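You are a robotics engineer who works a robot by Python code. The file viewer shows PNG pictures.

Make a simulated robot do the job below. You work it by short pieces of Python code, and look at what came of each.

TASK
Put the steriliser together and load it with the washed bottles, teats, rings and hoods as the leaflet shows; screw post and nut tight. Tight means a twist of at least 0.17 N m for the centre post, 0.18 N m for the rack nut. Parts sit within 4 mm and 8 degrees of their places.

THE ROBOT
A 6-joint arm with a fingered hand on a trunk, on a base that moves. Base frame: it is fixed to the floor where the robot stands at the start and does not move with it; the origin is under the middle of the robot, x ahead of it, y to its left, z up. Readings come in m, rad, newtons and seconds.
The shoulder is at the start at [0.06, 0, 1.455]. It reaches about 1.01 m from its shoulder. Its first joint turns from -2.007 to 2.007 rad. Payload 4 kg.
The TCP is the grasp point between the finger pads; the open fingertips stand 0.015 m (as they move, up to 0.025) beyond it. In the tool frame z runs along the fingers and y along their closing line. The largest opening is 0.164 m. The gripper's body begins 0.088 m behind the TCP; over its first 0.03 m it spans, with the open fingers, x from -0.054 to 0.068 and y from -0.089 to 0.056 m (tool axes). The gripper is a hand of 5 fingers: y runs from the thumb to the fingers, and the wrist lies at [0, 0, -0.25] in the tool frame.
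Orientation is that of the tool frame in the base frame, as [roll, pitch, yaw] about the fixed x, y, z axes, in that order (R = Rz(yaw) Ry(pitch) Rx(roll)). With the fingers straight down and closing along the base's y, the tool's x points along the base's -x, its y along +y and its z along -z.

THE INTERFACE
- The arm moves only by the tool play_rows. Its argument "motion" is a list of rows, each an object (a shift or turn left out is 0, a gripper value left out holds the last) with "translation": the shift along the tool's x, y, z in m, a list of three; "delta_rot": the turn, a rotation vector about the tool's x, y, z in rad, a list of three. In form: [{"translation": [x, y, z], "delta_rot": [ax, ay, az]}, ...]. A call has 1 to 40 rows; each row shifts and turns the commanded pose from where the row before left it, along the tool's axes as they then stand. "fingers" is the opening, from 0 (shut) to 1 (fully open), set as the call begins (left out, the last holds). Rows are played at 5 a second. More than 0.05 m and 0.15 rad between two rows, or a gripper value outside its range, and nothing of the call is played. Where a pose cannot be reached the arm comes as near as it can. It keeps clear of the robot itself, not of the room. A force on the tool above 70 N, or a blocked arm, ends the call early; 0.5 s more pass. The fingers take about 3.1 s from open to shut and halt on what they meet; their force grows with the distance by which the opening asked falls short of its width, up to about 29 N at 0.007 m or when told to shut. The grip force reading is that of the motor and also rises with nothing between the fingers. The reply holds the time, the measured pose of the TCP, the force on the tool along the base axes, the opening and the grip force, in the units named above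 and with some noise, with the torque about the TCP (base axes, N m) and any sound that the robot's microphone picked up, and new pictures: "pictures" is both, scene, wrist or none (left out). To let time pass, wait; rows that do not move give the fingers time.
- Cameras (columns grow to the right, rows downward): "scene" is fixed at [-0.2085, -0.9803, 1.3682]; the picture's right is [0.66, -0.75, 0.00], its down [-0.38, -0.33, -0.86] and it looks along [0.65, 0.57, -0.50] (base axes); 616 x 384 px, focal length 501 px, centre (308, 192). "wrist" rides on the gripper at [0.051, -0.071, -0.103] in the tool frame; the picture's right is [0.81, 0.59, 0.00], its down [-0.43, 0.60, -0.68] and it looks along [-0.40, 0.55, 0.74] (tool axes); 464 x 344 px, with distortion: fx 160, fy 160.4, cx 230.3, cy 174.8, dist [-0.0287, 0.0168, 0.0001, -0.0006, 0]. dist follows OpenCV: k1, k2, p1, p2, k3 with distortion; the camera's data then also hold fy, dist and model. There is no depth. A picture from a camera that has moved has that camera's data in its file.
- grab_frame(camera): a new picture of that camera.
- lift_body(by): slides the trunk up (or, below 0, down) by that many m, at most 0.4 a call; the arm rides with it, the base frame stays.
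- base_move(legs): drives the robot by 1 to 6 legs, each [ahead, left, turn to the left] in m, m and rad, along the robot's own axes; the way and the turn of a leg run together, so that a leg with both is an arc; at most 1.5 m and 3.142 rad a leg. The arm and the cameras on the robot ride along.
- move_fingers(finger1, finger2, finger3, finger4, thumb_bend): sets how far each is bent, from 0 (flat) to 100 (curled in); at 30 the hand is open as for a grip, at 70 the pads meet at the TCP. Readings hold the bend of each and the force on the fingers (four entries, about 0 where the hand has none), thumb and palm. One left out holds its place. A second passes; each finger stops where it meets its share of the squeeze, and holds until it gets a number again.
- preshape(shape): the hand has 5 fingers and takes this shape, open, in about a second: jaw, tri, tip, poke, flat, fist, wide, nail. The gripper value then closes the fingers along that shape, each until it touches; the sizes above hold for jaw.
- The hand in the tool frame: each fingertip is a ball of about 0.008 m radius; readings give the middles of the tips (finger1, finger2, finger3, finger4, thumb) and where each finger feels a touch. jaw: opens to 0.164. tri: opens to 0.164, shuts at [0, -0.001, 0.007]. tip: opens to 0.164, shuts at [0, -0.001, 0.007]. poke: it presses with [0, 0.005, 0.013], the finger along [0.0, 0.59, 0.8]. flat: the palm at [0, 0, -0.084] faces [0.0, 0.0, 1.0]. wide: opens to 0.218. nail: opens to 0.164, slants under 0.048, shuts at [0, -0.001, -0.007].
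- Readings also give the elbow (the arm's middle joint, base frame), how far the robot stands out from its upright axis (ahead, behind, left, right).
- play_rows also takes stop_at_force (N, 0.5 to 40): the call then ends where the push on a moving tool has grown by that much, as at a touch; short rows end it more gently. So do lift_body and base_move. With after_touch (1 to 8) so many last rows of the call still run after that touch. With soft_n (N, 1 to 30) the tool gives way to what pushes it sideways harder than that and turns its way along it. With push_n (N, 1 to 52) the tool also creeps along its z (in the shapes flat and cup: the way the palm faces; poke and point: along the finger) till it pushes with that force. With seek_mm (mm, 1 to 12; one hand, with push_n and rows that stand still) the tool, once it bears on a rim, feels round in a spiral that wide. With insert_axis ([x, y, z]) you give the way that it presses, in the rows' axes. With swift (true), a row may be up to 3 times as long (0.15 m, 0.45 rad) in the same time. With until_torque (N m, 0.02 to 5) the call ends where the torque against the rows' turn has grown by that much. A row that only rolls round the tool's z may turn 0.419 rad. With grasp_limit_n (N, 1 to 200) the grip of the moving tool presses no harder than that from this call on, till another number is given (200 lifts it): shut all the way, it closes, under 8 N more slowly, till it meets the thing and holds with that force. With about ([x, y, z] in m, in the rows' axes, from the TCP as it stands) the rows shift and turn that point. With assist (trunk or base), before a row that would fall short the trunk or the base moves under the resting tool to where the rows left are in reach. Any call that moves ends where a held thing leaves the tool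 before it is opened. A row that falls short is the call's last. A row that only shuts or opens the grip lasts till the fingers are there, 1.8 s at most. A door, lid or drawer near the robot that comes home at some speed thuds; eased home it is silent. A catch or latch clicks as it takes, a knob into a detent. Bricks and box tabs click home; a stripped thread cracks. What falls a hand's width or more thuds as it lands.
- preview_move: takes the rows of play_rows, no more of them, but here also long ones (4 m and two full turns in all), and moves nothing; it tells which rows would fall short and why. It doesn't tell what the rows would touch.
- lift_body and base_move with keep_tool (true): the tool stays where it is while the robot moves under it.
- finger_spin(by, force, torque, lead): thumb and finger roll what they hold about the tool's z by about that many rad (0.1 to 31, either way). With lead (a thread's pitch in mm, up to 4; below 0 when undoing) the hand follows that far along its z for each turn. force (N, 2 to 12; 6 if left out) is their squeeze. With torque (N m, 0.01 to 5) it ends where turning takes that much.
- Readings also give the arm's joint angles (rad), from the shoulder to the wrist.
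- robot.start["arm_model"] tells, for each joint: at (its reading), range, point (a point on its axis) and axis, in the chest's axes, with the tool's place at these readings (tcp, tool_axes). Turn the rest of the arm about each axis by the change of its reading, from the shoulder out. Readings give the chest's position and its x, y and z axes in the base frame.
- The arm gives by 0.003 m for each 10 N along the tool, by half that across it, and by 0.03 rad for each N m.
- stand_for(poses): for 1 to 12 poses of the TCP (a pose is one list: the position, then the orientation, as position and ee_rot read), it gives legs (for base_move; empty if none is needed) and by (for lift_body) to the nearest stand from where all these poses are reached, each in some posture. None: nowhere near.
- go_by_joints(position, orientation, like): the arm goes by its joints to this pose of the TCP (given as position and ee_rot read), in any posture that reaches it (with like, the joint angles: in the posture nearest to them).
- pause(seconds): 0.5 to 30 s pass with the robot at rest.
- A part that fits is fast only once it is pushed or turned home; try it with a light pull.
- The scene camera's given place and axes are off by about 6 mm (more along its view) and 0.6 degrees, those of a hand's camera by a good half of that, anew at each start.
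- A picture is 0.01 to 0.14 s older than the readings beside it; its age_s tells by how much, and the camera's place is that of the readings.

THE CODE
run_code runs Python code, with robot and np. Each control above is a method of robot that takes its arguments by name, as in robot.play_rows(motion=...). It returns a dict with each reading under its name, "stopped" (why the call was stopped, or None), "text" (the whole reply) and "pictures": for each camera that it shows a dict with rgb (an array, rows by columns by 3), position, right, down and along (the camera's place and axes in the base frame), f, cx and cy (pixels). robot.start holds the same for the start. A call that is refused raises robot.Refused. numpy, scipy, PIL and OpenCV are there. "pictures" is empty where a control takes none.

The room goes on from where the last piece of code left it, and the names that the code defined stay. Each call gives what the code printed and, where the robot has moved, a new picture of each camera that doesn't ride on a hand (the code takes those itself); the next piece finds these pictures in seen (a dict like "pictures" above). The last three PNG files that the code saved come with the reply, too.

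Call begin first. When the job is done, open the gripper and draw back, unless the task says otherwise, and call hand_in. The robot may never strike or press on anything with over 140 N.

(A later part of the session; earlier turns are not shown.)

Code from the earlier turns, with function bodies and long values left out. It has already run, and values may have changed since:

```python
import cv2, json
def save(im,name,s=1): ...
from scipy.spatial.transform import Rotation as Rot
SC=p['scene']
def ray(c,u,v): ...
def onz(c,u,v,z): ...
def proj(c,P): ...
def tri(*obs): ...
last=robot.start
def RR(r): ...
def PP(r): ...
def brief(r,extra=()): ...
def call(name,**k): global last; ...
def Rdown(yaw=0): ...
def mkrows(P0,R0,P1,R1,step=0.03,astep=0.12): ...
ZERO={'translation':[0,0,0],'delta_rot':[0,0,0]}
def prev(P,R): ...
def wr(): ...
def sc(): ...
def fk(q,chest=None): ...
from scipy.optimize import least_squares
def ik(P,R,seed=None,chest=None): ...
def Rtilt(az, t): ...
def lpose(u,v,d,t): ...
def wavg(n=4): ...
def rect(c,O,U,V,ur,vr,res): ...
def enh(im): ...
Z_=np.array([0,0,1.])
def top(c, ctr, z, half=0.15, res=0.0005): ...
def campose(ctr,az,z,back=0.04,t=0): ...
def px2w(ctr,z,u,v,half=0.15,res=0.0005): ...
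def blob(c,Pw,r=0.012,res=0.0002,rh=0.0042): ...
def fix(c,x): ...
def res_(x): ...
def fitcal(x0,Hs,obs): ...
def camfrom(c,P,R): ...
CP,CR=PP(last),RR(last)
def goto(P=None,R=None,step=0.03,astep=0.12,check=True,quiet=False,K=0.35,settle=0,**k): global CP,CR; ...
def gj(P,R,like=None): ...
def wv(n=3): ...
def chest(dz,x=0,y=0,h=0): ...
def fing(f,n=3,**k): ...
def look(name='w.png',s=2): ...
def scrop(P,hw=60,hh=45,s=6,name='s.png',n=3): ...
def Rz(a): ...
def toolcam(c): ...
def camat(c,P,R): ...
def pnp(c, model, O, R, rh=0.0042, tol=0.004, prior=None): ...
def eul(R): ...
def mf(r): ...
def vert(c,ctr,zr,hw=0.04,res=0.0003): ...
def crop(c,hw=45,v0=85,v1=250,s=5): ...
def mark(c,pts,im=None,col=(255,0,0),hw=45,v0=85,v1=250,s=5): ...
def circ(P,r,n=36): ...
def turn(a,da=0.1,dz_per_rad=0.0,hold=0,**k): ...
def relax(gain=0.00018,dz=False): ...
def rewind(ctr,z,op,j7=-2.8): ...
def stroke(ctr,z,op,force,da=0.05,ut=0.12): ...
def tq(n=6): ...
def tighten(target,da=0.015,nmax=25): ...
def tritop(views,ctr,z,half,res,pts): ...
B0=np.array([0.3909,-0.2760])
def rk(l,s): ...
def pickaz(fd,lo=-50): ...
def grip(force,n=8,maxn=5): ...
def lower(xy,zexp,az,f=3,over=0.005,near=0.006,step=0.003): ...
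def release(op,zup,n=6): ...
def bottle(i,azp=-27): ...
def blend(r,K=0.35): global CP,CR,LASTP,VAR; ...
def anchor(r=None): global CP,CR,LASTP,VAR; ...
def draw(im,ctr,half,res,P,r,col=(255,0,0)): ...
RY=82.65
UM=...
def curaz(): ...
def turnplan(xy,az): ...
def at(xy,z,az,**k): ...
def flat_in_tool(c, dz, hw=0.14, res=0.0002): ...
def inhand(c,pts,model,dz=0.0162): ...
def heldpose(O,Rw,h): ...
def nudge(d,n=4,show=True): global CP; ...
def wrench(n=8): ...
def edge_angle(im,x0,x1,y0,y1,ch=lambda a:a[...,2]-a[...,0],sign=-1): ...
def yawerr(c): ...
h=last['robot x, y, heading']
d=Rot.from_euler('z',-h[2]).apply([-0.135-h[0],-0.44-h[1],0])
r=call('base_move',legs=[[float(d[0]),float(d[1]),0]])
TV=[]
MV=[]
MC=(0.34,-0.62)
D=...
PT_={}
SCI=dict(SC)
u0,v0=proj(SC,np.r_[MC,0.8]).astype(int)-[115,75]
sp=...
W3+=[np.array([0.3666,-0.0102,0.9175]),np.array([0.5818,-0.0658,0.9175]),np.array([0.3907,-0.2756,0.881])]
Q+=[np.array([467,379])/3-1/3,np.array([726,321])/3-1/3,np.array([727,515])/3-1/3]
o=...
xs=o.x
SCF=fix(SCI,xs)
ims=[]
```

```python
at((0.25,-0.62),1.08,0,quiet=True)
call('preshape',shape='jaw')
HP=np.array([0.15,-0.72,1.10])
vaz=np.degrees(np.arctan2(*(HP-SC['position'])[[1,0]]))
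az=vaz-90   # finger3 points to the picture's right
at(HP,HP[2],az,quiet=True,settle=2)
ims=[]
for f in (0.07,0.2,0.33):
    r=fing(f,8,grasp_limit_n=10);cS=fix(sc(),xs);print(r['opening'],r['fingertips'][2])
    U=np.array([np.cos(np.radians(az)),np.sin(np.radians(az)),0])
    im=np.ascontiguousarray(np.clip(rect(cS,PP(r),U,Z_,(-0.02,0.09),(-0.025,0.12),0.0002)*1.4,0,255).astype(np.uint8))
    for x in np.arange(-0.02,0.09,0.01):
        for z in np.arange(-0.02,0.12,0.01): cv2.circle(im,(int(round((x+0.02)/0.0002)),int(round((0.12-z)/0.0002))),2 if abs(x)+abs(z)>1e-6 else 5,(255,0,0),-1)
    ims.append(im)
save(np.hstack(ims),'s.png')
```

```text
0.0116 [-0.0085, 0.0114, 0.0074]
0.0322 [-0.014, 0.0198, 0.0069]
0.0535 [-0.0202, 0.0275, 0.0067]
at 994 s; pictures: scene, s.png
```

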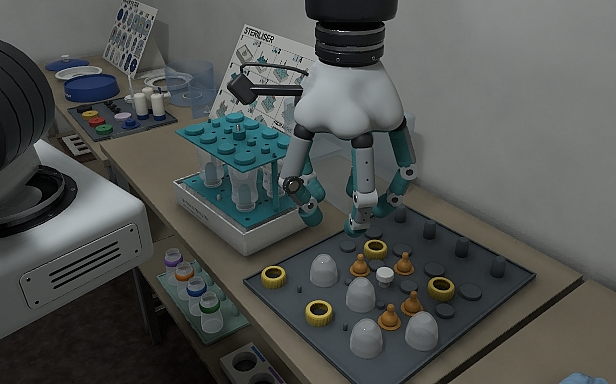

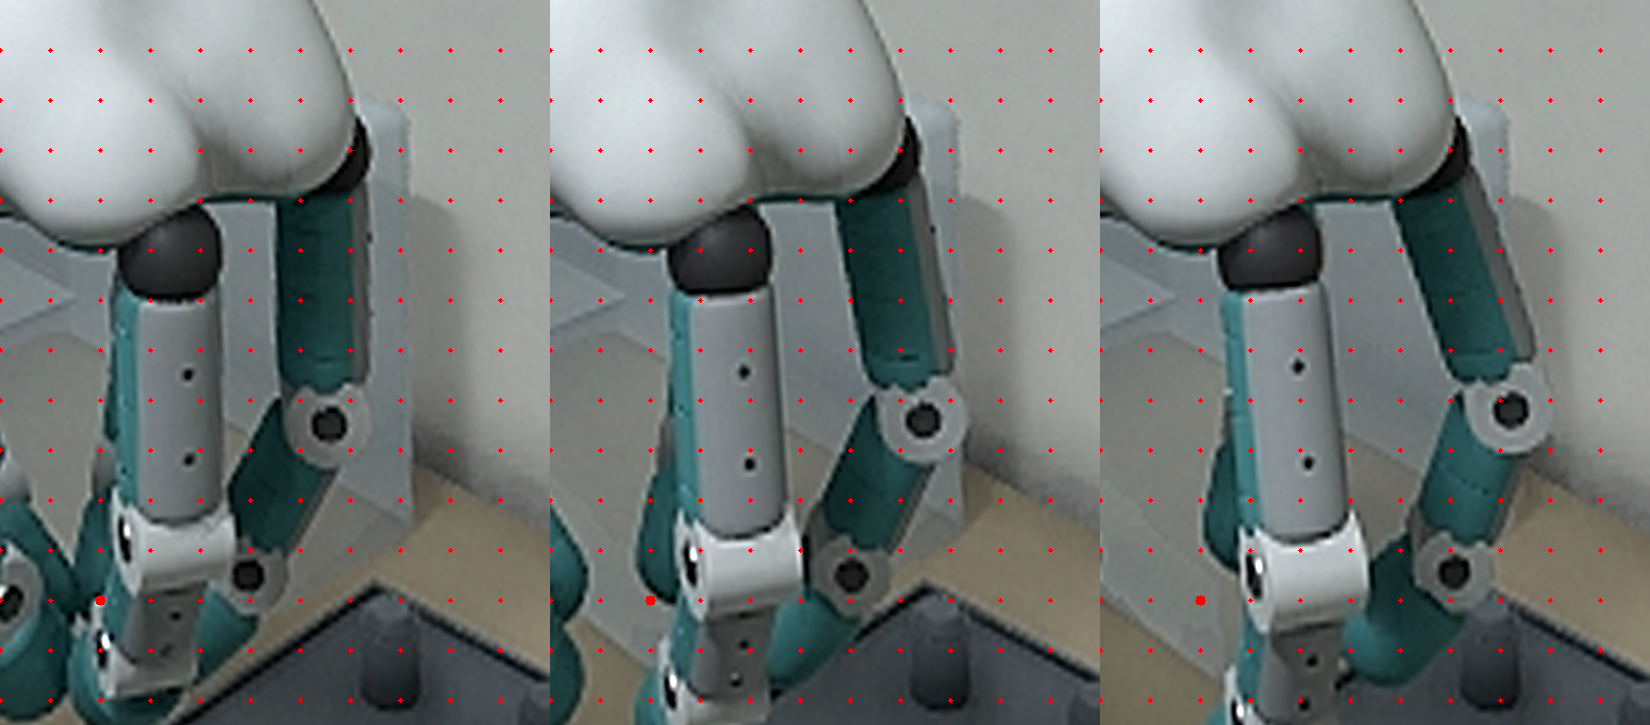

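```python
PROF={'nut':[(0,0),(0.0095,0),(0.0095,0.016),(0.0155,0.016),(0.0155,0.028),(0,0.028)],
'T':[(0,0),(0.018,0),(0.018,0.003),(0.013,0.003),(0.0125,0.010),(0.009,0.017),(0.0045,0.022),(0.0045,0.028),(0.0055,0.033),(0.004,0.038),(0,0.039)],
'R':[(0,0),(0.022,0),(0.022,0.017),(0.020,0.019),(0,0.019)],
'H':[(0,0),(0.024,0),(0.0235,0.012),(0.022,0.022),(0.019,0.032),(0.014,0.041),(0.010,0.046),(0,0.046)]}
def cyl(r,h): return [(0,0),(r,0),(r,h),(0,h)]
def sdist(Q,base,prof):
    p=np.stack([np.hypot(Q[:,0]-base[0],Q[:,1]-base[1]),Q[:,2]-base[2]],1);V=np.array(prof);d=np.full(len(p),9.)
    for a,b in zip(V[:-1],V[1:]):
        t=np.clip(((p-a)@(b-a))/((b-a)@(b-a)),0,1);d=np.minimum(d,np.linalg.norm(p-a-t[:,None]*(b-a),axis=1))
    from matplotlib.path import Path
    return d
def sdist(Q,base,prof):
    p=np.stack([np.hypot(Q[:,0]-base[0],Q[:,1]-base[1]),Q[:,2]-base[2]],1);V=np.array(prof);d=np.full(len(p),9.);ins=np.zeros(len(p),bool)
    for a,b in zip(V[:-1],V[1:]):
        t=np.clip(((p-a)@(b-a))/((b-a)@(b-a)),0,1);d=np.minimum(d,np.linalg.norm(p-a-t[:,None]*(b-a),axis=1))
        if a[1]!=b[1]:
            s=(p[:,1]-a[1])/(b[1]-a[1]);ins^=(s>=0)&(s<1)&(a[0]+s*(b[0]-a[0])>p[:,0])
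    return np.where(ins,-d,d)
# finger directions seen from above, relative to az: f3 0, f2 +72, f1 +144, thumb -144, f4 -72
FD={'f3':0,'f2':72,'f1':144,'th':-144,'f4':-72}
def handpts(P,az,op,shape):
    r=op/2+0.008;out=[]
    for k,a in FD.items():
        ch=[(r,-0.0065,0.008),(r+0.016,0.010,0.009),(0.046+0.77*(r-0.0138),0.041,0.0105),(0.044,0.089,0.0105)]
        if shape!='jaw' and k in('f1','f4'): ch=[(0.118,0.011,0.008),(0.044,0.089,0.0105)]
        ch=np.array(ch);d=np.array([np.cos(np.radians(az+a)),np.sin(np.radians(az+a))])
        for A,B in zip(ch[:-1],ch[1:]):
            for t in np.linspace(0,1,7 if len(ch)>2 else 14):
                x=A+t*(B-A);out.append([P[0]+x[0]*d[0],P[1]+x[0]*d[1],P[2]+x[1],x[2]])
    return np.array(out)
def clear(P,az,ops,shape,objs):
    H=np.vstack([handpts(P,az,op,shape)+[0,0,dz,0] for op in ops for dz in (0,0.007,0.014,0.021,0.03)])
    ds={k:float((sdist(H[:,:3],b,pr)-H[:,3]).min()) for k,(b,pr) in objs.items()}
    k=min(ds,key=ds.get);return ds[k],k
def best(P,ops,shape,objs,azs=np.arange(-170,100,3)):
    L=[(clear(P,a,ops,shape,objs),a) for a in azs];c=np.array([x[0][0] for x in L])
    pk=[i for i in range(len(L)) if c[i]>=c[max(0,i-4):i+5].max()]
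    pk=sorted(pk,key=lambda i:-c[i])[:5]
    return [(int(L[i][1]),round(c[i]*1000,1),L[i][0][1]) for i in pk]
print(eul(Rtilt(0,0)),[np.degrees(np.arctan2(*(Rtilt(0,0)@np.array(v))[[1,0]])).round() for v in ([0.086,-0.028,0],[0.053,0.073,0],[-0.053,0.073,0],[-0.086,-0.028,0],[0,-0.09,0])])
ZM=0.7875
POS={'nut':PT_['nut'][:2]}
for k in ('R1','R2','R3','R4','H1','H2','H3','H4'): POS[k]=PT_[k][:2]
for k in ('T1','T2','T3','T4'): POS[k]=(PT_[k][:2]+PT_[k+'t'][:2])/2
MAT={k:(np.r_[v,ZM],PROF['nut' if k=='nut' else k[0]]) for k,v in POS.items()}
def others(D,*ex): return {k:v for k,v in D.items() if k not in ex}
print('nut',best(np.r_[POS['nut'],0.816],(0.03,0.04),'jaw',others(MAT,'nut')))
for k in ('T1','T2','T3','T4'):
    for sh in ('jaw','tri'): print(k,sh,best(np.r_[POS[k],ZM+0.035],(0.009,0.021),sh,others(MAT,k,'nut')))
```

```text
[180.   0. 126.] [np.float64(144.0), np.float64(72.0), np.float64(0.0), np.float64(-72.0), np.float64(-144.0)]
nut [(-161, np.float64(3.4), 'H2'), (-89, np.float64(3.4), 'H2'), (-17, np.float64(3.4), 'H2'), (55, np.float64(3.4), 'H2'), (-140, np.float64(1.2), 'T2')]
T1 jaw [(-167, np.float64(23.3), 'R1'), (-95, np.float64(23.3), 'R1'), (-23, np.float64(23.3), 'R1'), (49, np.float64(23.3), 'R1'), (97, np.float64(18.5), 'R1')]
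T1 tri [(-47, np.float64(31.0), 'R1'), (-170, np.float64(24.6), 'R1'), (97, np.float64(18.5), 'R1'), (-134, np.float64(18.0), 'R1'), (10, np.float64(18.0), 'R1')]
T2 jaw [(-104, np.float64(19.0), 'R1'), (-32, np.float64(19.0), 'R1'), (40, np.float64(19.0), 'R1'), (-170, np.float64(17.6), 'H1'), (97, np.float64(14.1), 'H1')]
T2 tri [(-122, np.float64(26.2), 'R1'), (-158, np.float64(24.0), 'R1'), (40, np.float64(19.0), 'R1'), (-14, np.float64(16.8), 'R1'), (-41, np.float64(15.9), 'T4')]
T3 jaw [(-167, np.float64(13.0), 'H3'), (-95, np.float64(13.0), 'H3'), (-23, np.float64(13.0), 'H3'), (49, np.float64(13.0), 'H3'), (-131, np.float64(6.0), 'H3')]
T3 tri [(55, np.float64(20.6), 'T4'), (-89, np.float64(18.9), 'R2'), (-17, np.float64(10.2), 'H2'), (-161, np.float64(10.2), 'H2'), (-128, np.float64(6.4), 'H3')]
T4 jaw [(-47, np.float64(6.7), 'H2'), (25, np.float64(6.7), 'H2'), (97, np.float64(6.7), 'H2'), (-119, np.float64(6.7), 'H2'), (-170, np.float64(-0.8), 'H3')]
T4 tri [(-47, np.float64(9.5), 'H4'), (-2, np.float64(6.8), 'T3'), (25, np.float64(6.7), 'H2'), (97, np.float64(6.7), 'H2'), (-119, np.float64(6.7), 'H2')]
at 994 s; pictures: none, as the robot has not moved
```

```python
print(tritop(TV,B0,0.966,0.14,0.00035,{0:(377,398),1:(402,377),2:(427,401),3:(405,427)}))
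fing(0.235,3)
at((0.30,-0.65),1.0,-17,quiet=True)
at(POS['nut'],0.88,-17,quiet=True,settle=2)
at(POS['nut'],0.85,-17,quiet=True,step=0.01,settle=2)
at(POS['nut'],0.816,-17,step=0.003,stop_at_force=2.5,settle=2);print(last['finger forces'])
c0=look();scrop(np.r_[POS['nut'],0.83],60,50,8);
```

```text
(array([ 0.3905, -0.2763,  0.989 ]), [0.0006, 0.0005, 0.0011, 0.0007])
t 1003.9 stop None pos [0.387, -0.637, 0.8146] rot [-3.138, 0.0, 1.901] F [0.1, -0.8, 0.2] T [0.01, 0.01, 0.01] op 0.039 gf 0.2
[0.0, 0.0, 0.0, 0.0, 0.0, 0.0]
at 1004 s; pictures: scene, w.png, s.png
```

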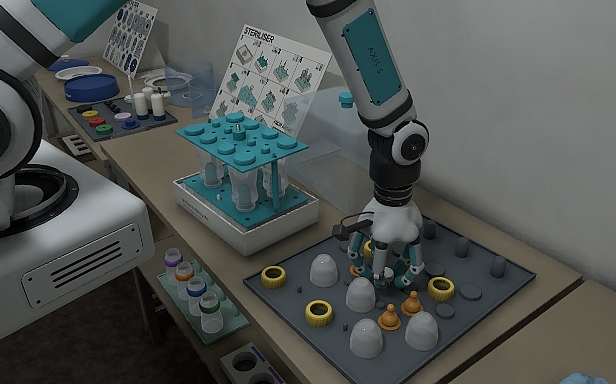

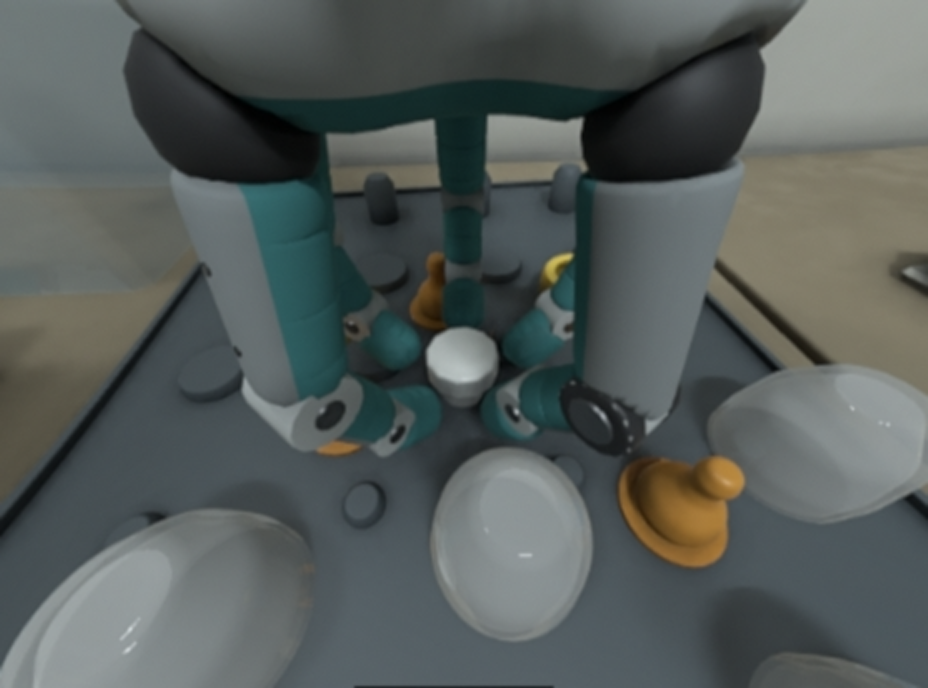

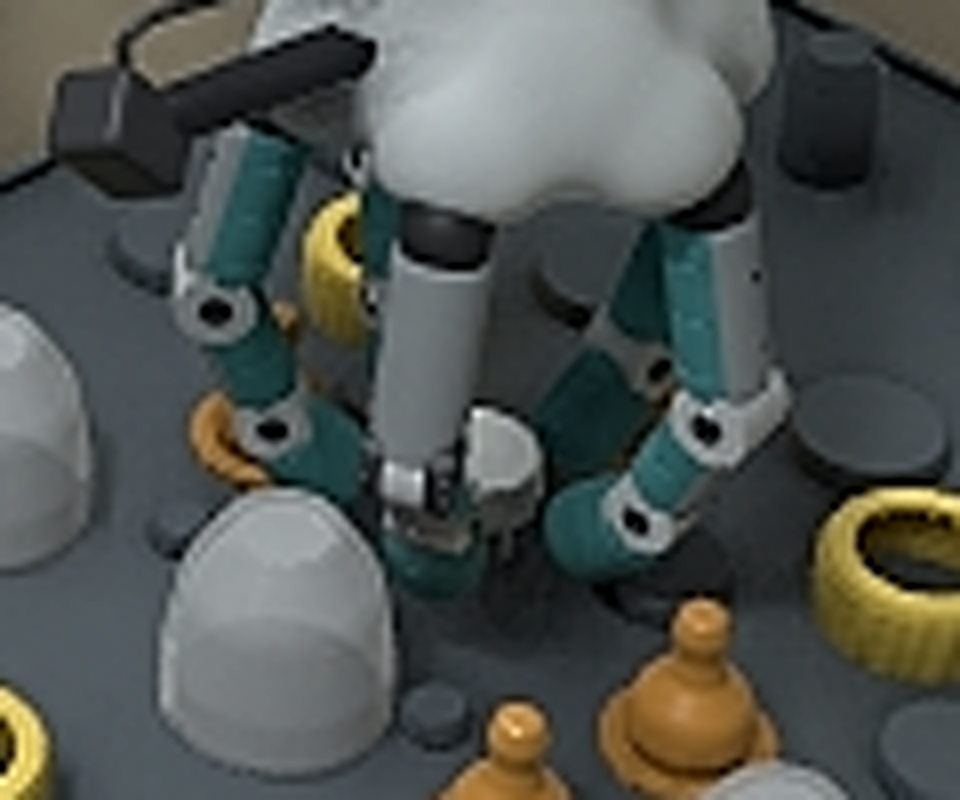

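```python
r=grip(15);print(r['fingertips'],r.get('touch'))
r=goto(CP+[0,0,0.03],step=0.003,stop_at_force=4,settle=2)
c1=wv()
at(POS['nut'],0.92,-17,quiet=True,step=0.02)
at((0.36,-0.58),1.06,40,quiet=True,step=0.02)
ST=np.array([0.3907,-0.2759])
at(ST,1.06,125,quiet=True,step=0.02,settle=2);print(last['joint angles'])
at(ST,1.03,125,quiet=True,step=0.005,settle=2)
at(ST,1.022,125,step=0.002,settle=2,stop_at_force=3)
c2=wv()
save(np.hstack([crop(c0,40,140,230,7),crop(c1,40,140,230,7),mark(c2,circ(np.r_[ST,0.977],0.014)+circ(np.r_[ST,c2['P'][2]+0.0005],0.015),hw=40,v0=140,v1=230,s=7)]),'w.png');scrop(np.r_[B0,1.0],40,35,12);
```

```text
t 1006.5 stop None pos [0.3866, -0.637, 0.8147] rot [-3.138, 0.0, 1.899] F [-0.6, 0.3, 0.4] T [0.0, -0.01, -0.02] op 0.0257 gf 15.5 finger forces:[13.6, 13.9, 13.6, 13.7, 13.6, 0.0]
[[0.0188, -0.0071, 0.0053], [0.0121, 0.015, 0.0064], [-0.0108, 0.0149, 0.0061], [-0.0189, -0.0059, 0.0062], [-0.0004, -0.0211, 0.006]] [[0.014, -0.0049, 0.0055], [0.0081, 0.0111, 0.0064], [-0.0077, 0.0112, 0.007], [-0.0144, -0.0035, 0.0071], [-0.0001, -0.0163, 0.0065]]
t 1009.5 stop None pos [0.387, -0.6371, 0.8442] rot [-3.138, 0.0, 1.901] F [0.0, 0.7, -0.5] T [-0.01, -0.04, 0.02] op 0.0256 gf 15.4
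[-0.337, 0.305, 0.0, 1.897, 0.0, 0.939, -2.477]
t 1020.7 stop None pos [0.3907, -0.2745, 1.0215] rot [3.14, -0.003, -1.903] F [0.8, -0.1, -0.4] T [-0.02, 0.01, 0.01] op 0.0258 gf 15.0
at 1021 s; pictures: scene, w.png, s.png
```

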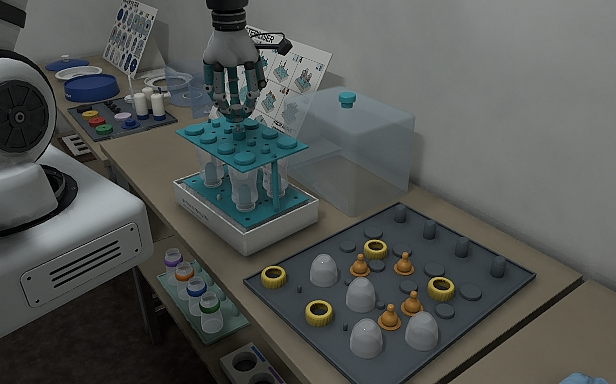

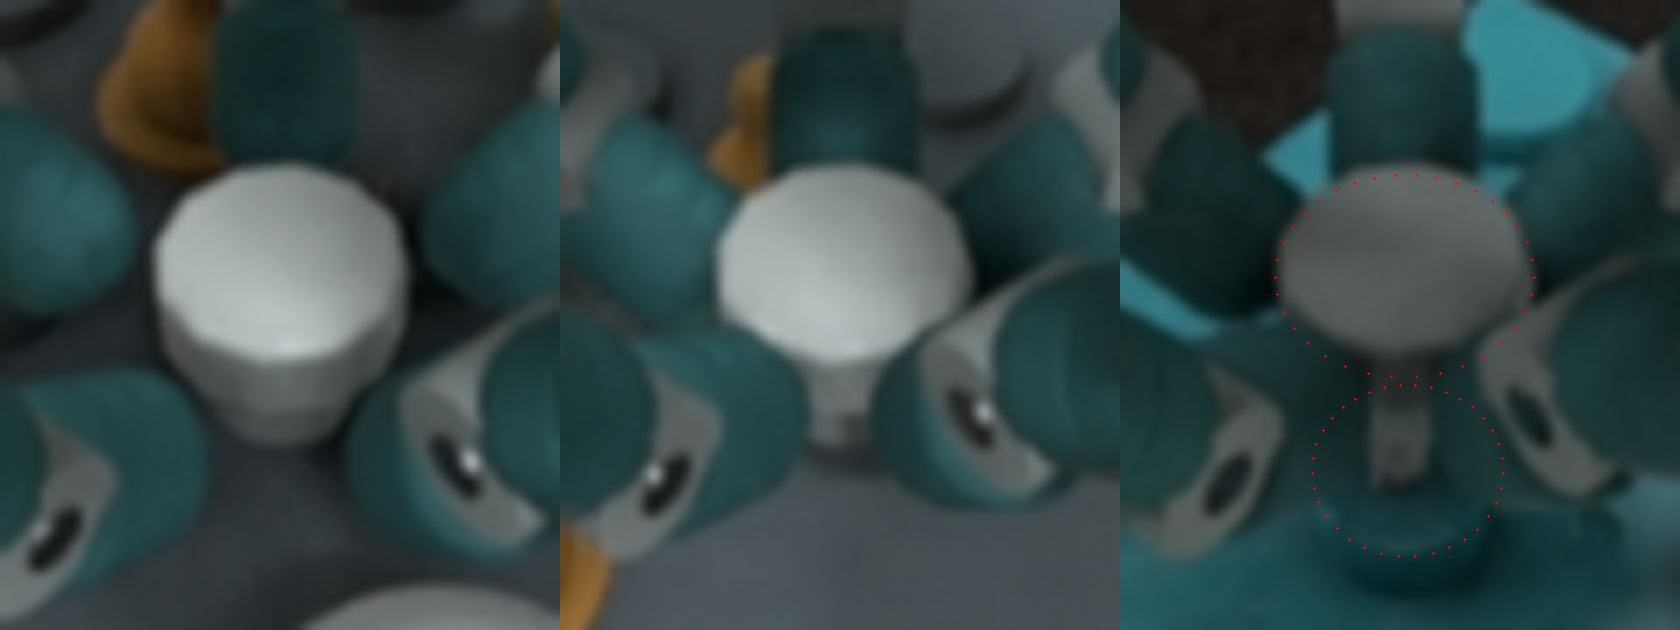

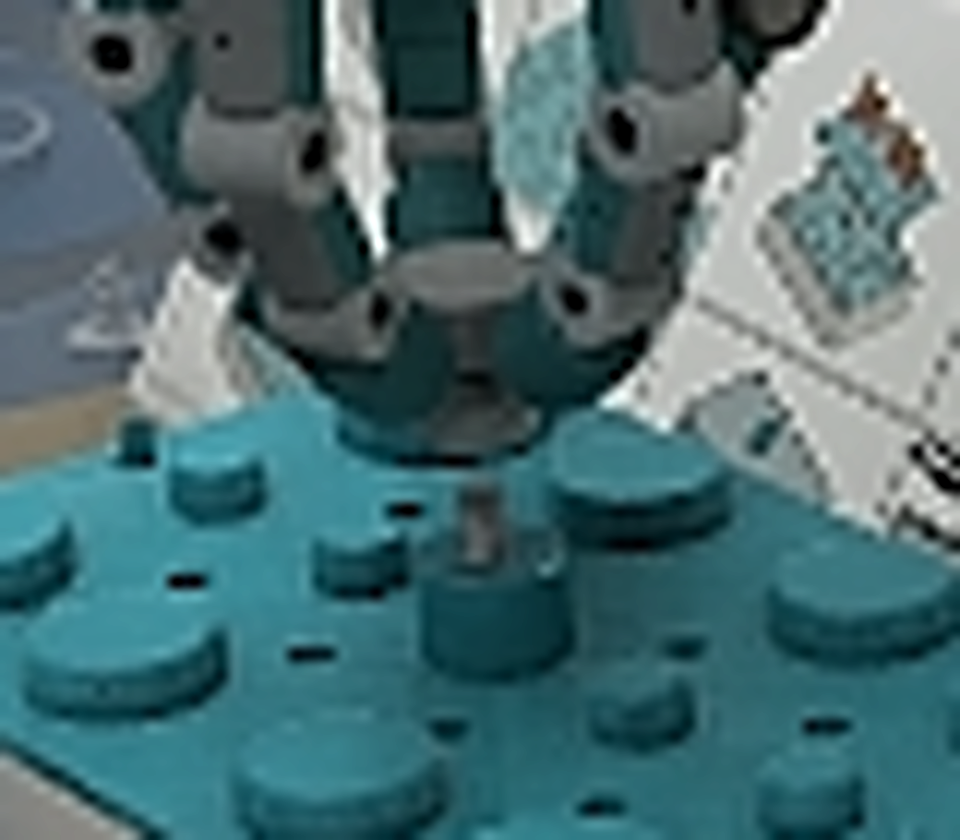

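```python
nudge([-0.0008,-0.0002,0],2)
for i in range(20):
    r=nudge([0,0,-0.001],2)
    if mf(r)[2]>1.5: break
c3=wv();save(np.hstack([crop(c2,40,140,230,7),crop(c3,40,140,230,7)]),'w.png');scrop(np.r_[B0,1.0],40,35,12);
```

```text
[0.3902, -0.2748, 1.0215] F [-0.24, 0.16, -0.27] T [0.02, 0.0, 0.0] None
[0.3897, -0.2752, 1.0213] F [-0.28, -0.02, -0.33] T [-0.01, -0.01, -0.01] None
[0.3889, -0.2755, 1.0201] F [-0.54, 0.26, -0.05] T [0.02, -0.03, -0.01] None
[0.3895, -0.2746, 1.0193] F [0.43, 0.03, -0.23] T [0.02, 0.0, 0.01] None
[0.3898, -0.275, 1.0179] F [0.12, 0.29, -0.03] T [0.01, 0.0, 0.0] None
[0.3902, -0.2747, 1.0169] F [0.05, 0.6, -0.34] T [-0.02, 0.0, 0.02] None
[0.39, -0.2753, 1.0156] F [0.28, 0.01, -0.39] T [0.03, 0.0, -0.02] None
[0.3898, -0.2744, 1.0141] F [0.31, 0.51, -0.24] T [-0.02, 0.0, -0.02] None
[0.3892, -0.2756, 1.0143] F [-0.14, 0.2, 0.2] T [0.01, -0.01, 0.02] None
[0.3896, -0.2745, 1.0136] F [-0.41, -0.24, -0.07] T [0.01, -0.05, 0.04] None
[0.388, -0.2737, 1.0124] F [-0.06, -0.85, 0.12] T [-0.03, 0.02, 0.05] None
[0.3899, -0.2752, 1.0113] F [0.14, -0.5, -0.01] T [0.0, -0.06, -0.02] None
[0.3889, -0.2747, 1.0098] F [-0.03, -0.3, 0.06] T [0.03, 0.04, 0.0] None
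[0.3898, -0.2739, 1.0091] F [-0.65, -1.01, 0.01] T [-0.03, 0.0, 0.04] None
[0.3898, -0.2738, 1.0091] F [-0.39, -1.31, -0.03] T [-0.02, 0.01, -0.02] None
[0.3904, -0.2738, 1.007] F [-0.12, -1.35, -0.55] T [-0.09, -0.03, 0.04] None
[0.3903, -0.2751, 1.0066] F [-0.58, -2.39, 0.52] T [0.01, -0.01, -0.05] None
[0.3903, -0.2751, 1.0065] F [-1.26, -2.13, 2.95] T [-0.03, 0.06, 0.01] None
at 1034 s; pictures: scene, w.png, s.png
```

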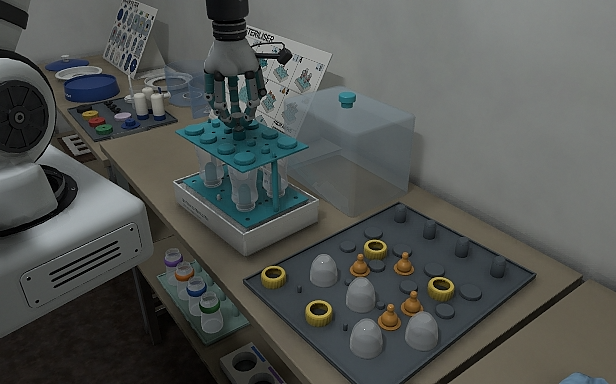

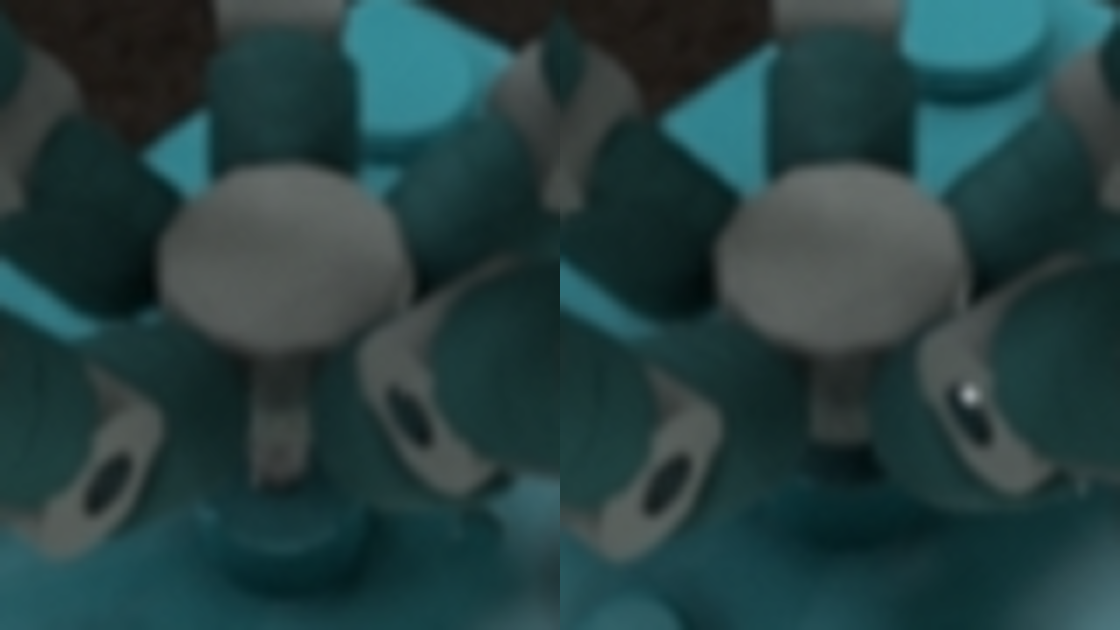

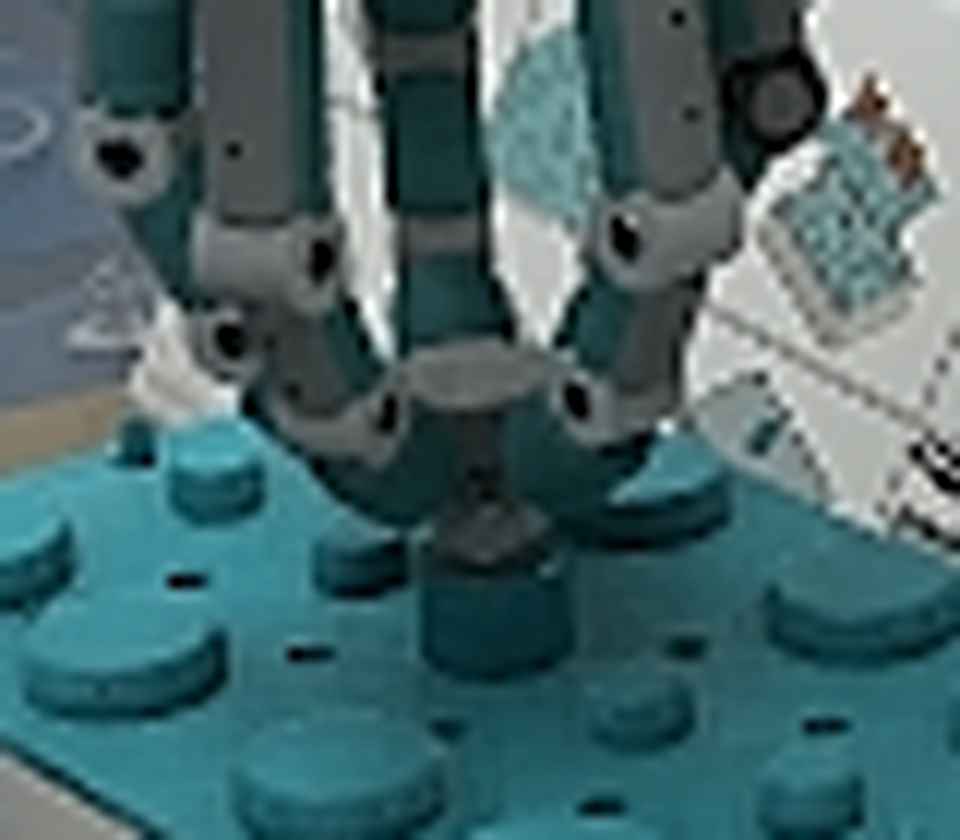

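```python
nudge([-0.0003,-0.0007,0],4);anchor()
done=False
while last['joint angles'][6]<2.75:
    r=turn(min(0.8,2.85-last['joint angles'][6]),0.05,push_n=3,until_torque=0.11)
    if r['stopped'] or abs(r['wrist_torque'][2])>0.13: done=True;break
if not done:
    for i in range(4):
        r=call('play_rows',motion=[{'translation':[0,0,-0.0008]}]+[ZERO]*4);brief(r,['mean force'])
        if mf(r)[2]<-2.5: break
    anchor()
c3=wv();save(np.hstack([crop(c2,40,140,230,7),crop(c3,40,140,230,7)]),'w.png');scrop(np.r_[B0,1.0],40,35,12);
```

```text
[0.3902, -0.2752, 1.0065] F [-0.52, -1.05, 2.68] T [-0.03, 0.0, -0.01] None
t 1038.3 stop None pos [0.3906, -0.2749, 1.0064] rot [3.141, 0.002, -2.7] F [1.7, 0.0, 2.9] T [-0.04, -0.03, 0.03] op 0.0261 gf 14.8 joint angles:[-0.339, 0.391, 0.0, 1.934, 0.005, 0.81, -1.682]
t 1041.9 stop None pos [0.391, -0.2756, 1.0049] rot [3.138, 0.003, 2.789] F [2.5, 2.0, 2.9] T [0.01, -0.01, 0.06] op 0.0262 gf 15.2 joint angles:[-0.339, 0.391, 0.0, 1.936, 0.002, 0.808, -0.887]
t 1045.4 stop None pos [0.3913, -0.2759, 1.0048] rot [3.136, -0.001, 1.992] F [3.0, -1.1, 2.9] T [-0.02, -0.04, 0.06] op 0.0261 gf 14.6 joint angles:[-0.339, 0.391, 0.0, 1.936, 0.002, 0.806, -0.089]
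t 1048.9 stop None pos [0.3905, -0.2752, 1.0052] rot [3.138, -0.002, 1.194] F [3.4, -1.8, 2.5] T [0.02, -0.06, 0.03] op 0.0259 gf 15.0 joint angles:[-0.339, 0.393, 0.0, 1.934, -0.003, 0.812, 0.714]
t 1052.4 stop None pos [0.39, -0.2755, 1.005] rot [3.139, 0.0, 0.394] F [2.9, -2.3, 2.3] T [-0.05, -0.07, 0.04] op 0.0264 gf 15.3 joint angles:[-0.339, 0.393, 0.0, 1.934, -0.002, 0.812, 1.511]
t 1056.0 stop None pos [0.389, -0.2766, 1.0054] rot [-3.14, 0.002, -0.41] F [1.4, -4.3, 3.6] T [-0.08, 0.01, 0.01] op 0.0264 gf 15.2 joint angles:[-0.337, 0.394, 0.0, 1.932, 0.005, 0.813, 2.309]
t 1058.5 stop None pos [0.3889, -0.2764, 1.0054] rot [-3.141, -0.002, -0.944] F [-0.3, -2.5, 2.5] T [0.01, 0.01, 0.07] op 0.0257 gf 14.7 joint angles:[-0.339, 0.394, 0.0, 1.934, -0.002, 0.81, 2.852]
t 1059.5 stop None pos [0.3887, -0.2766, 1.0055] rot [-3.137, -0.002, -0.945] F [0.7, 0.7, 0.4] T [0.01, -0.01, 0.04] op 0.0257 gf 14.8 mean force:[0.76, 0.12, 0.67]
t 1060.6 stop None pos [0.3887, -0.2766, 1.0055] rot [-3.137, -0.002, -0.945] F [1.8, 1.1, 0.6] T [0.02, 0.0, 0.04] op 0.0257 gf 14.9 mean force:[1.13, 0.37, 0.37]
t 1061.7 stop None pos [0.3888, -0.2765, 1.0056] rot [-3.139, -0.002, -0.945] F [0.1, -0.9, -2.8] T [0.01, -0.01, 0.01] op 0.0258 gf 15.2 mean force:[-0.07, -0.57, -2.31]
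t 1062.8 stop None pos [0.3887, -0.2766, 1.0058] rot [-3.137, -0.002, -0.945] F [0.8, 0.7, -6.0] T [0.03, -0.03, -0.01] op 0.0257 gf 15.0 mean force:[1.08, 0.01, -5.56]
at 1063 s; pictures: scene, w.png, s.png
```

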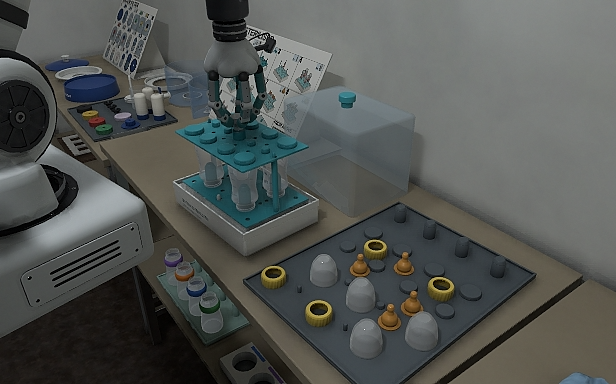

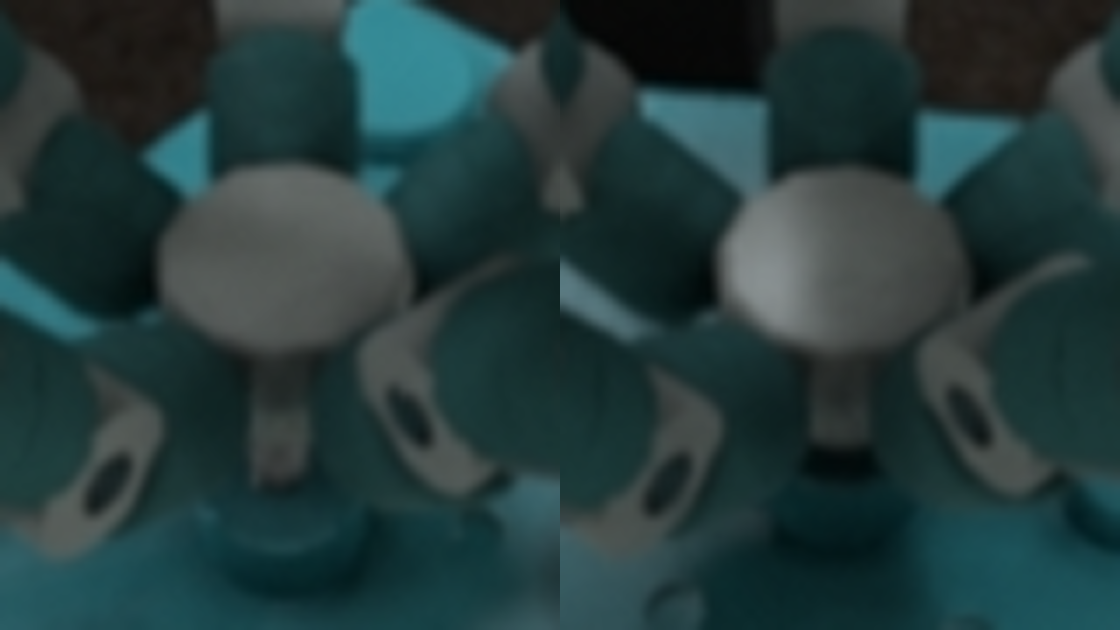

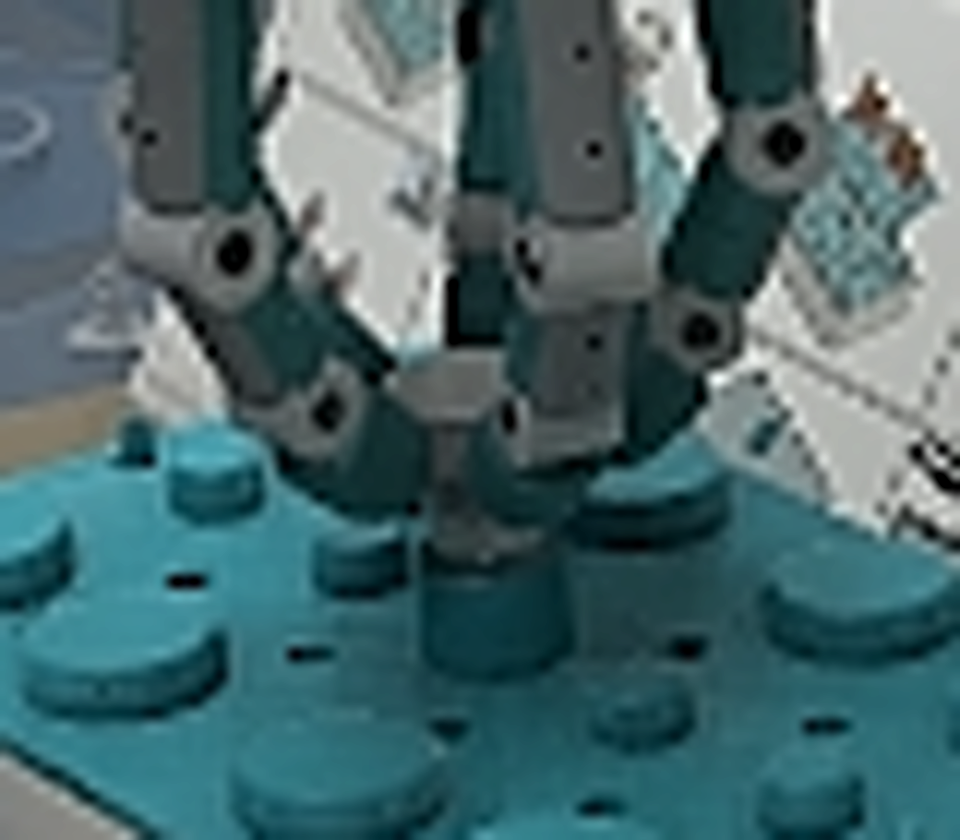

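```python
call('play_rows',motion=[{'translation':[0,0,0.0012]}]+[ZERO]*2)
ST=np.array([0.3906,-0.2757]);zz=1.0053
for k in range(4):
    done=stroke(ST,zz,0.25,18,da=0.04,ut=0.11);zz-=0.0011
    if done: break
c3=wv();save(np.hstack([crop(c2,40,140,230,7),crop(c3,40,140,230,7)]),'w.png');scrop(np.r_[B0,1.0],40,35,12);
```

```text
t 1074.6 stop None pos [0.3907, -0.2754, 1.0055] rot [-3.14, 0.001, -1.582] F [0.9, 1.2, 0.1] T [0.05, -0.03, -0.01] op 0.0247 gf 18.4 mean force:[0.56, 0.88, 0.26]
t 1079.1 stop None pos [0.3912, -0.2755, 1.0051] rot [3.139, 0.003, -2.382] F [1.3, 1.2, 2.5] T [0.03, -0.01, 0.0] op 0.0253 gf 17.5 joint angles:[-0.337, 0.394, 0.0, 1.932, 0.005, 0.812, -2.004]
t 1083.5 stop None pos [0.3918, -0.2757, 1.0052] rot [3.141, -0.001, 3.103] F [2.3, -0.9, 3.1] T [-0.03, -0.03, 0.02] op 0.025 gf 18.4 joint angles:[-0.339, 0.394, 0.0, 1.932, 0.002, 0.812, -1.201]
t 1087.9 stop None pos [0.3915, -0.2762, 1.0051] rot [3.14, -0.004, 2.302] F [3.5, -1.9, 2.2] T [-0.01, -0.03, 0.02] op 0.0249 gf 18.0 joint angles:[-0.335, 0.394, 0.0, 1.932, 0.009, 0.813, -0.407]
t 1092.3 stop None pos [0.391, -0.2751, 1.0048] rot [3.14, -0.003, 1.507] F [1.6, -2.6, 3.3] T [0.01, 0.01, 0.02] op 0.025 gf 18.4 joint angles:[-0.337, 0.394, 0.0, 1.936, 0.002, 0.81, 0.396]
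t 1096.7 stop None pos [0.3908, -0.2748, 1.0046] rot [-3.141, 0.001, 0.709] F [-0.2, -1.6, 2.1] T [-0.03, -0.06, 0.04] op 0.0251 gf 17.9 joint angles:[-0.339, 0.396, 0.0, 1.932, 0.0, 0.813, 1.196]
t 1101.4 stop None pos [0.3901, -0.2763, 1.0049] rot [-3.141, 0.002, -0.096] F [-1.7, -2.4, 3.1] T [-0.07, 0.02, -0.03] op 0.0251 gf 18.1 joint angles:[-0.337, 0.398, 0.0, 1.93, 0.005, 0.813, 1.997]
t 1105.7 stop None pos [0.3901, -0.2763, 1.0049] rot [3.14, 0.001, -0.889] F [1.0, 0.4, 2.8] T [-0.04, -0.05, 0.02] op 0.0248 gf 18.2 joint angles:[-0.337, 0.396, 0.0, 1.932, 0.003, 0.812, 2.791]
t 1116.8 stop None pos [0.39, -0.2748, 1.0038] rot [3.139, 0.002, -1.588] F [-1.6, 0.3, 0.8] T [-0.02, 0.07, 0.0] op 0.0263 gf 13.2 mean force:[-0.33, 0.0, 0.15]
t 1121.3 stop None pos [0.3909, -0.2758, 1.0035] rot [3.14, -0.002, -2.383] F [0.4, -0.2, 2.9] T [0.01, 0.01, 0.05] op 0.0274 gf 18.4 joint angles:[-0.339, 0.4, 0.0, 1.929, 0.002, 0.813, -1.997]
t 1125.8 stop None pos [0.3912, -0.2763, 1.0033] rot [3.138, -0.002, 3.1] F [-0.9, -1.8, 3.5] T [-0.01, 0.02, 0.06] op 0.0275 gf 18.2 joint angles:[-0.337, 0.4, 0.0, 1.93, 0.007, 0.808, -1.201]
t 1130.3 stop None pos [0.3894, -0.2763, 1.0041] rot [-3.14, 0.005, 2.302] F [0.2, -4.3, 3.9] T [0.0, -0.01, 0.02] op 0.0275 gf 17.7 joint angles:[-0.342, 0.401, 0.0, 1.929, -0.009, 0.81, -0.387]
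t 1134.8 stop None pos [0.3891, -0.2766, 1.0039] rot [3.141, 0.006, 1.504] F [-2.0, -2.6, 4.1] T [-0.04, 0.0, 0.01] op 0.0274 gf 18.0 joint angles:[-0.34, 0.401, 0.0, 1.93, -0.007, 0.81, 0.408]
t 1139.3 stop None pos [0.3898, -0.2754, 1.0025] rot [3.138, -0.005, 0.703] F [-1.6, -2.9, 3.2] T [-0.02, 0.01, 0.04] op 0.0273 gf 17.8 joint angles:[-0.339, 0.396, 0.0, 1.937, -0.002, 0.801, 1.204]
t 1143.8 stop None pos [0.3897, -0.2751, 1.0024] rot [3.136, -0.002, -0.102] F [-2.0, -3.4, 4.3] T [-0.05, -0.01, 0.04] op 0.0272 gf 18.3 joint angles:[-0.342, 0.401, 0.0, 1.932, -0.007, 0.81, 2.014]
t 1148.4 stop None pos [0.3912, -0.276, 1.0025] rot [-3.14, -0.005, -0.897] F [-1.5, -2.9, 3.5] T [-0.03, 0.05, 0.02] op 0.0272 gf 18.0 joint angles:[-0.34, 0.4, 0.0, 1.934, -0.003, 0.805, 2.806]
t 1160.3 stop None pos [0.3906, -0.2757, 1.0037] rot [3.138, 0.005, -1.575] F [-2.6, -0.6, -0.6] T [0.09, 0.06, 0.05] op 0.0263 gf 18.1 mean force:[-1.34, 0.17, 0.19]
t 1164.8 stop None pos [0.3898, -0.2757, 1.0022] rot [3.139, 0.0, -2.37] F [-3.6, 0.7, 2.7] T [0.05, 0.01, 0.02] op 0.0263 gf 18.0 joint angles:[-0.335, 0.401, 0.0, 1.929, 0.005, 0.813, -2.016]
t 1169.1 stop None pos [0.3898, -0.2752, 1.002] rot [3.138, 0.0, 3.116] F [-2.6, 3.0, 2.1] T [0.01, -0.01, -0.01] op 0.0263 gf 18.1 joint angles:[-0.335, 0.4, 0.0, 1.934, 0.007, 0.806, -1.22]
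t 1173.8 stop None pos [0.3911, -0.2757, 1.002] rot [3.141, -0.001, 2.322] F [-2.1, 3.1, 3.3] T [0.01, -0.02, 0.08] op 0.0263 gf 18.7 joint angles:[-0.337, 0.401, 0.0, 1.93, 0.003, 0.806, -0.421]
t 1180.1 stop stopped in row 19: the torque grew by the amount asked; the commanded pose is now the measured one pos [0.3916, -0.2757, 1.0022] rot [3.139, 0.002, 1.631] F [-1.7, 1.5, -0.1] T [-0.04, 0.02, 0.17] op 0.0264 gf 18.1 joint angles:[-0.339, 0.401, 0.0, 1.93, 0.0, 0.808, 0.274]
at 1180 s; pictures: scene, w.png, s.png
```

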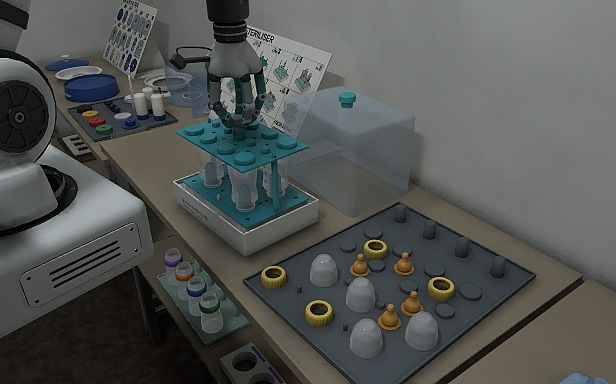

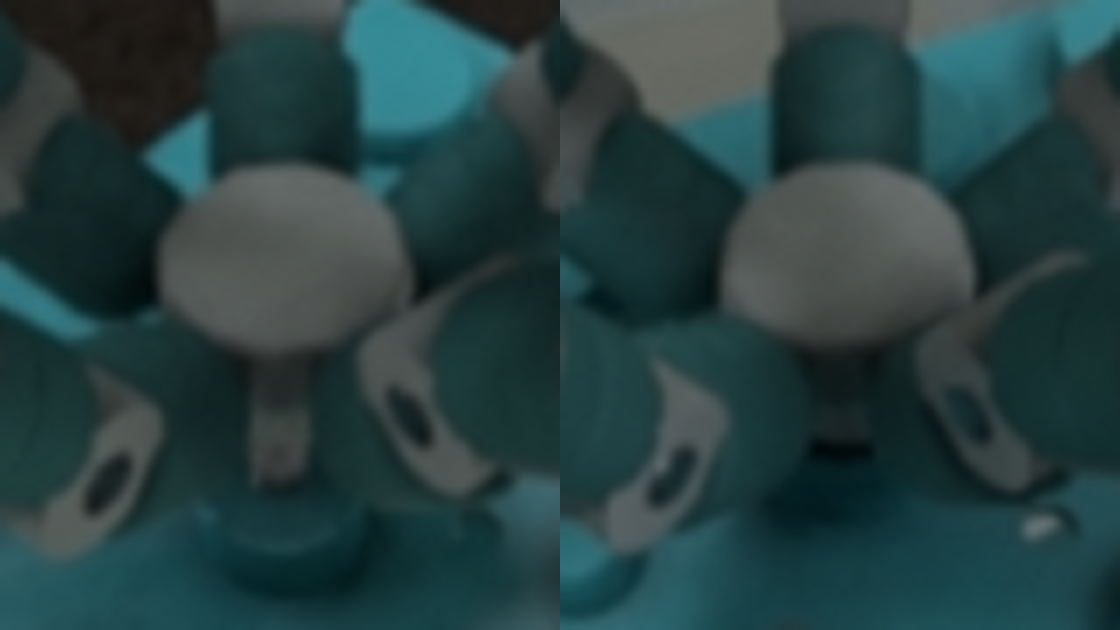

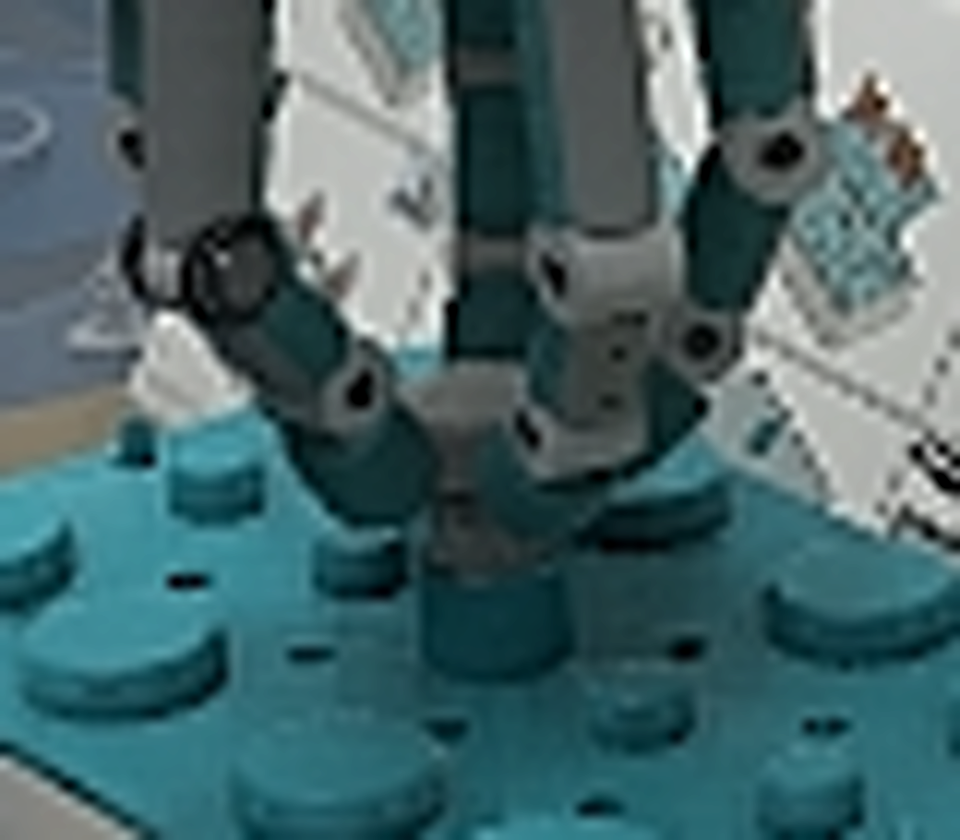

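```python
def tq(n=10):
    L=[call('play_rows',motion=[ZERO])['wrist_torque'][2] for i in range(n)];return float(np.mean(L))
tighten(0.238,0.02,16)
print('tight',tq(16))
fing(0.25,6);print('zero',tq(10));anchor()
goto([ST[0],ST[1],1.05],step=0.005,stop_at_force=4)
scrop(np.r_[B0,0.98],60,45,9);
```

```text
start 0.151 0.276
0.149 0.297 [-1.8, 3.4, -0.2] 18.2 []
0.207 0.316 [0.3, 4.2, 0.0] 18.0 []
0.219 0.337 [-2.6, 1.0, 0.4] 17.7 []
0.234 0.354 [0.9, 1.2, 0.4] 17.8 []
0.231 0.375 [1.3, 2.2, 0.2] 17.9 []
0.232 0.387 [1.9, 1.3, -0.7] 18.1 []
0.251 0.41 [-0.4, -1.7, -0.8] 18.0 []
tight 0.229375
zero 0.005
t 1226.8 stop None pos [0.3893, -0.2761, 1.0503] rot [-3.14, 0.0, 1.488] F [0.8, -0.4, -0.3] T [0.01, 0.03, -0.04] op 0.0428 gf 0.0
at 1227 s; pictures: scene, s.png
```

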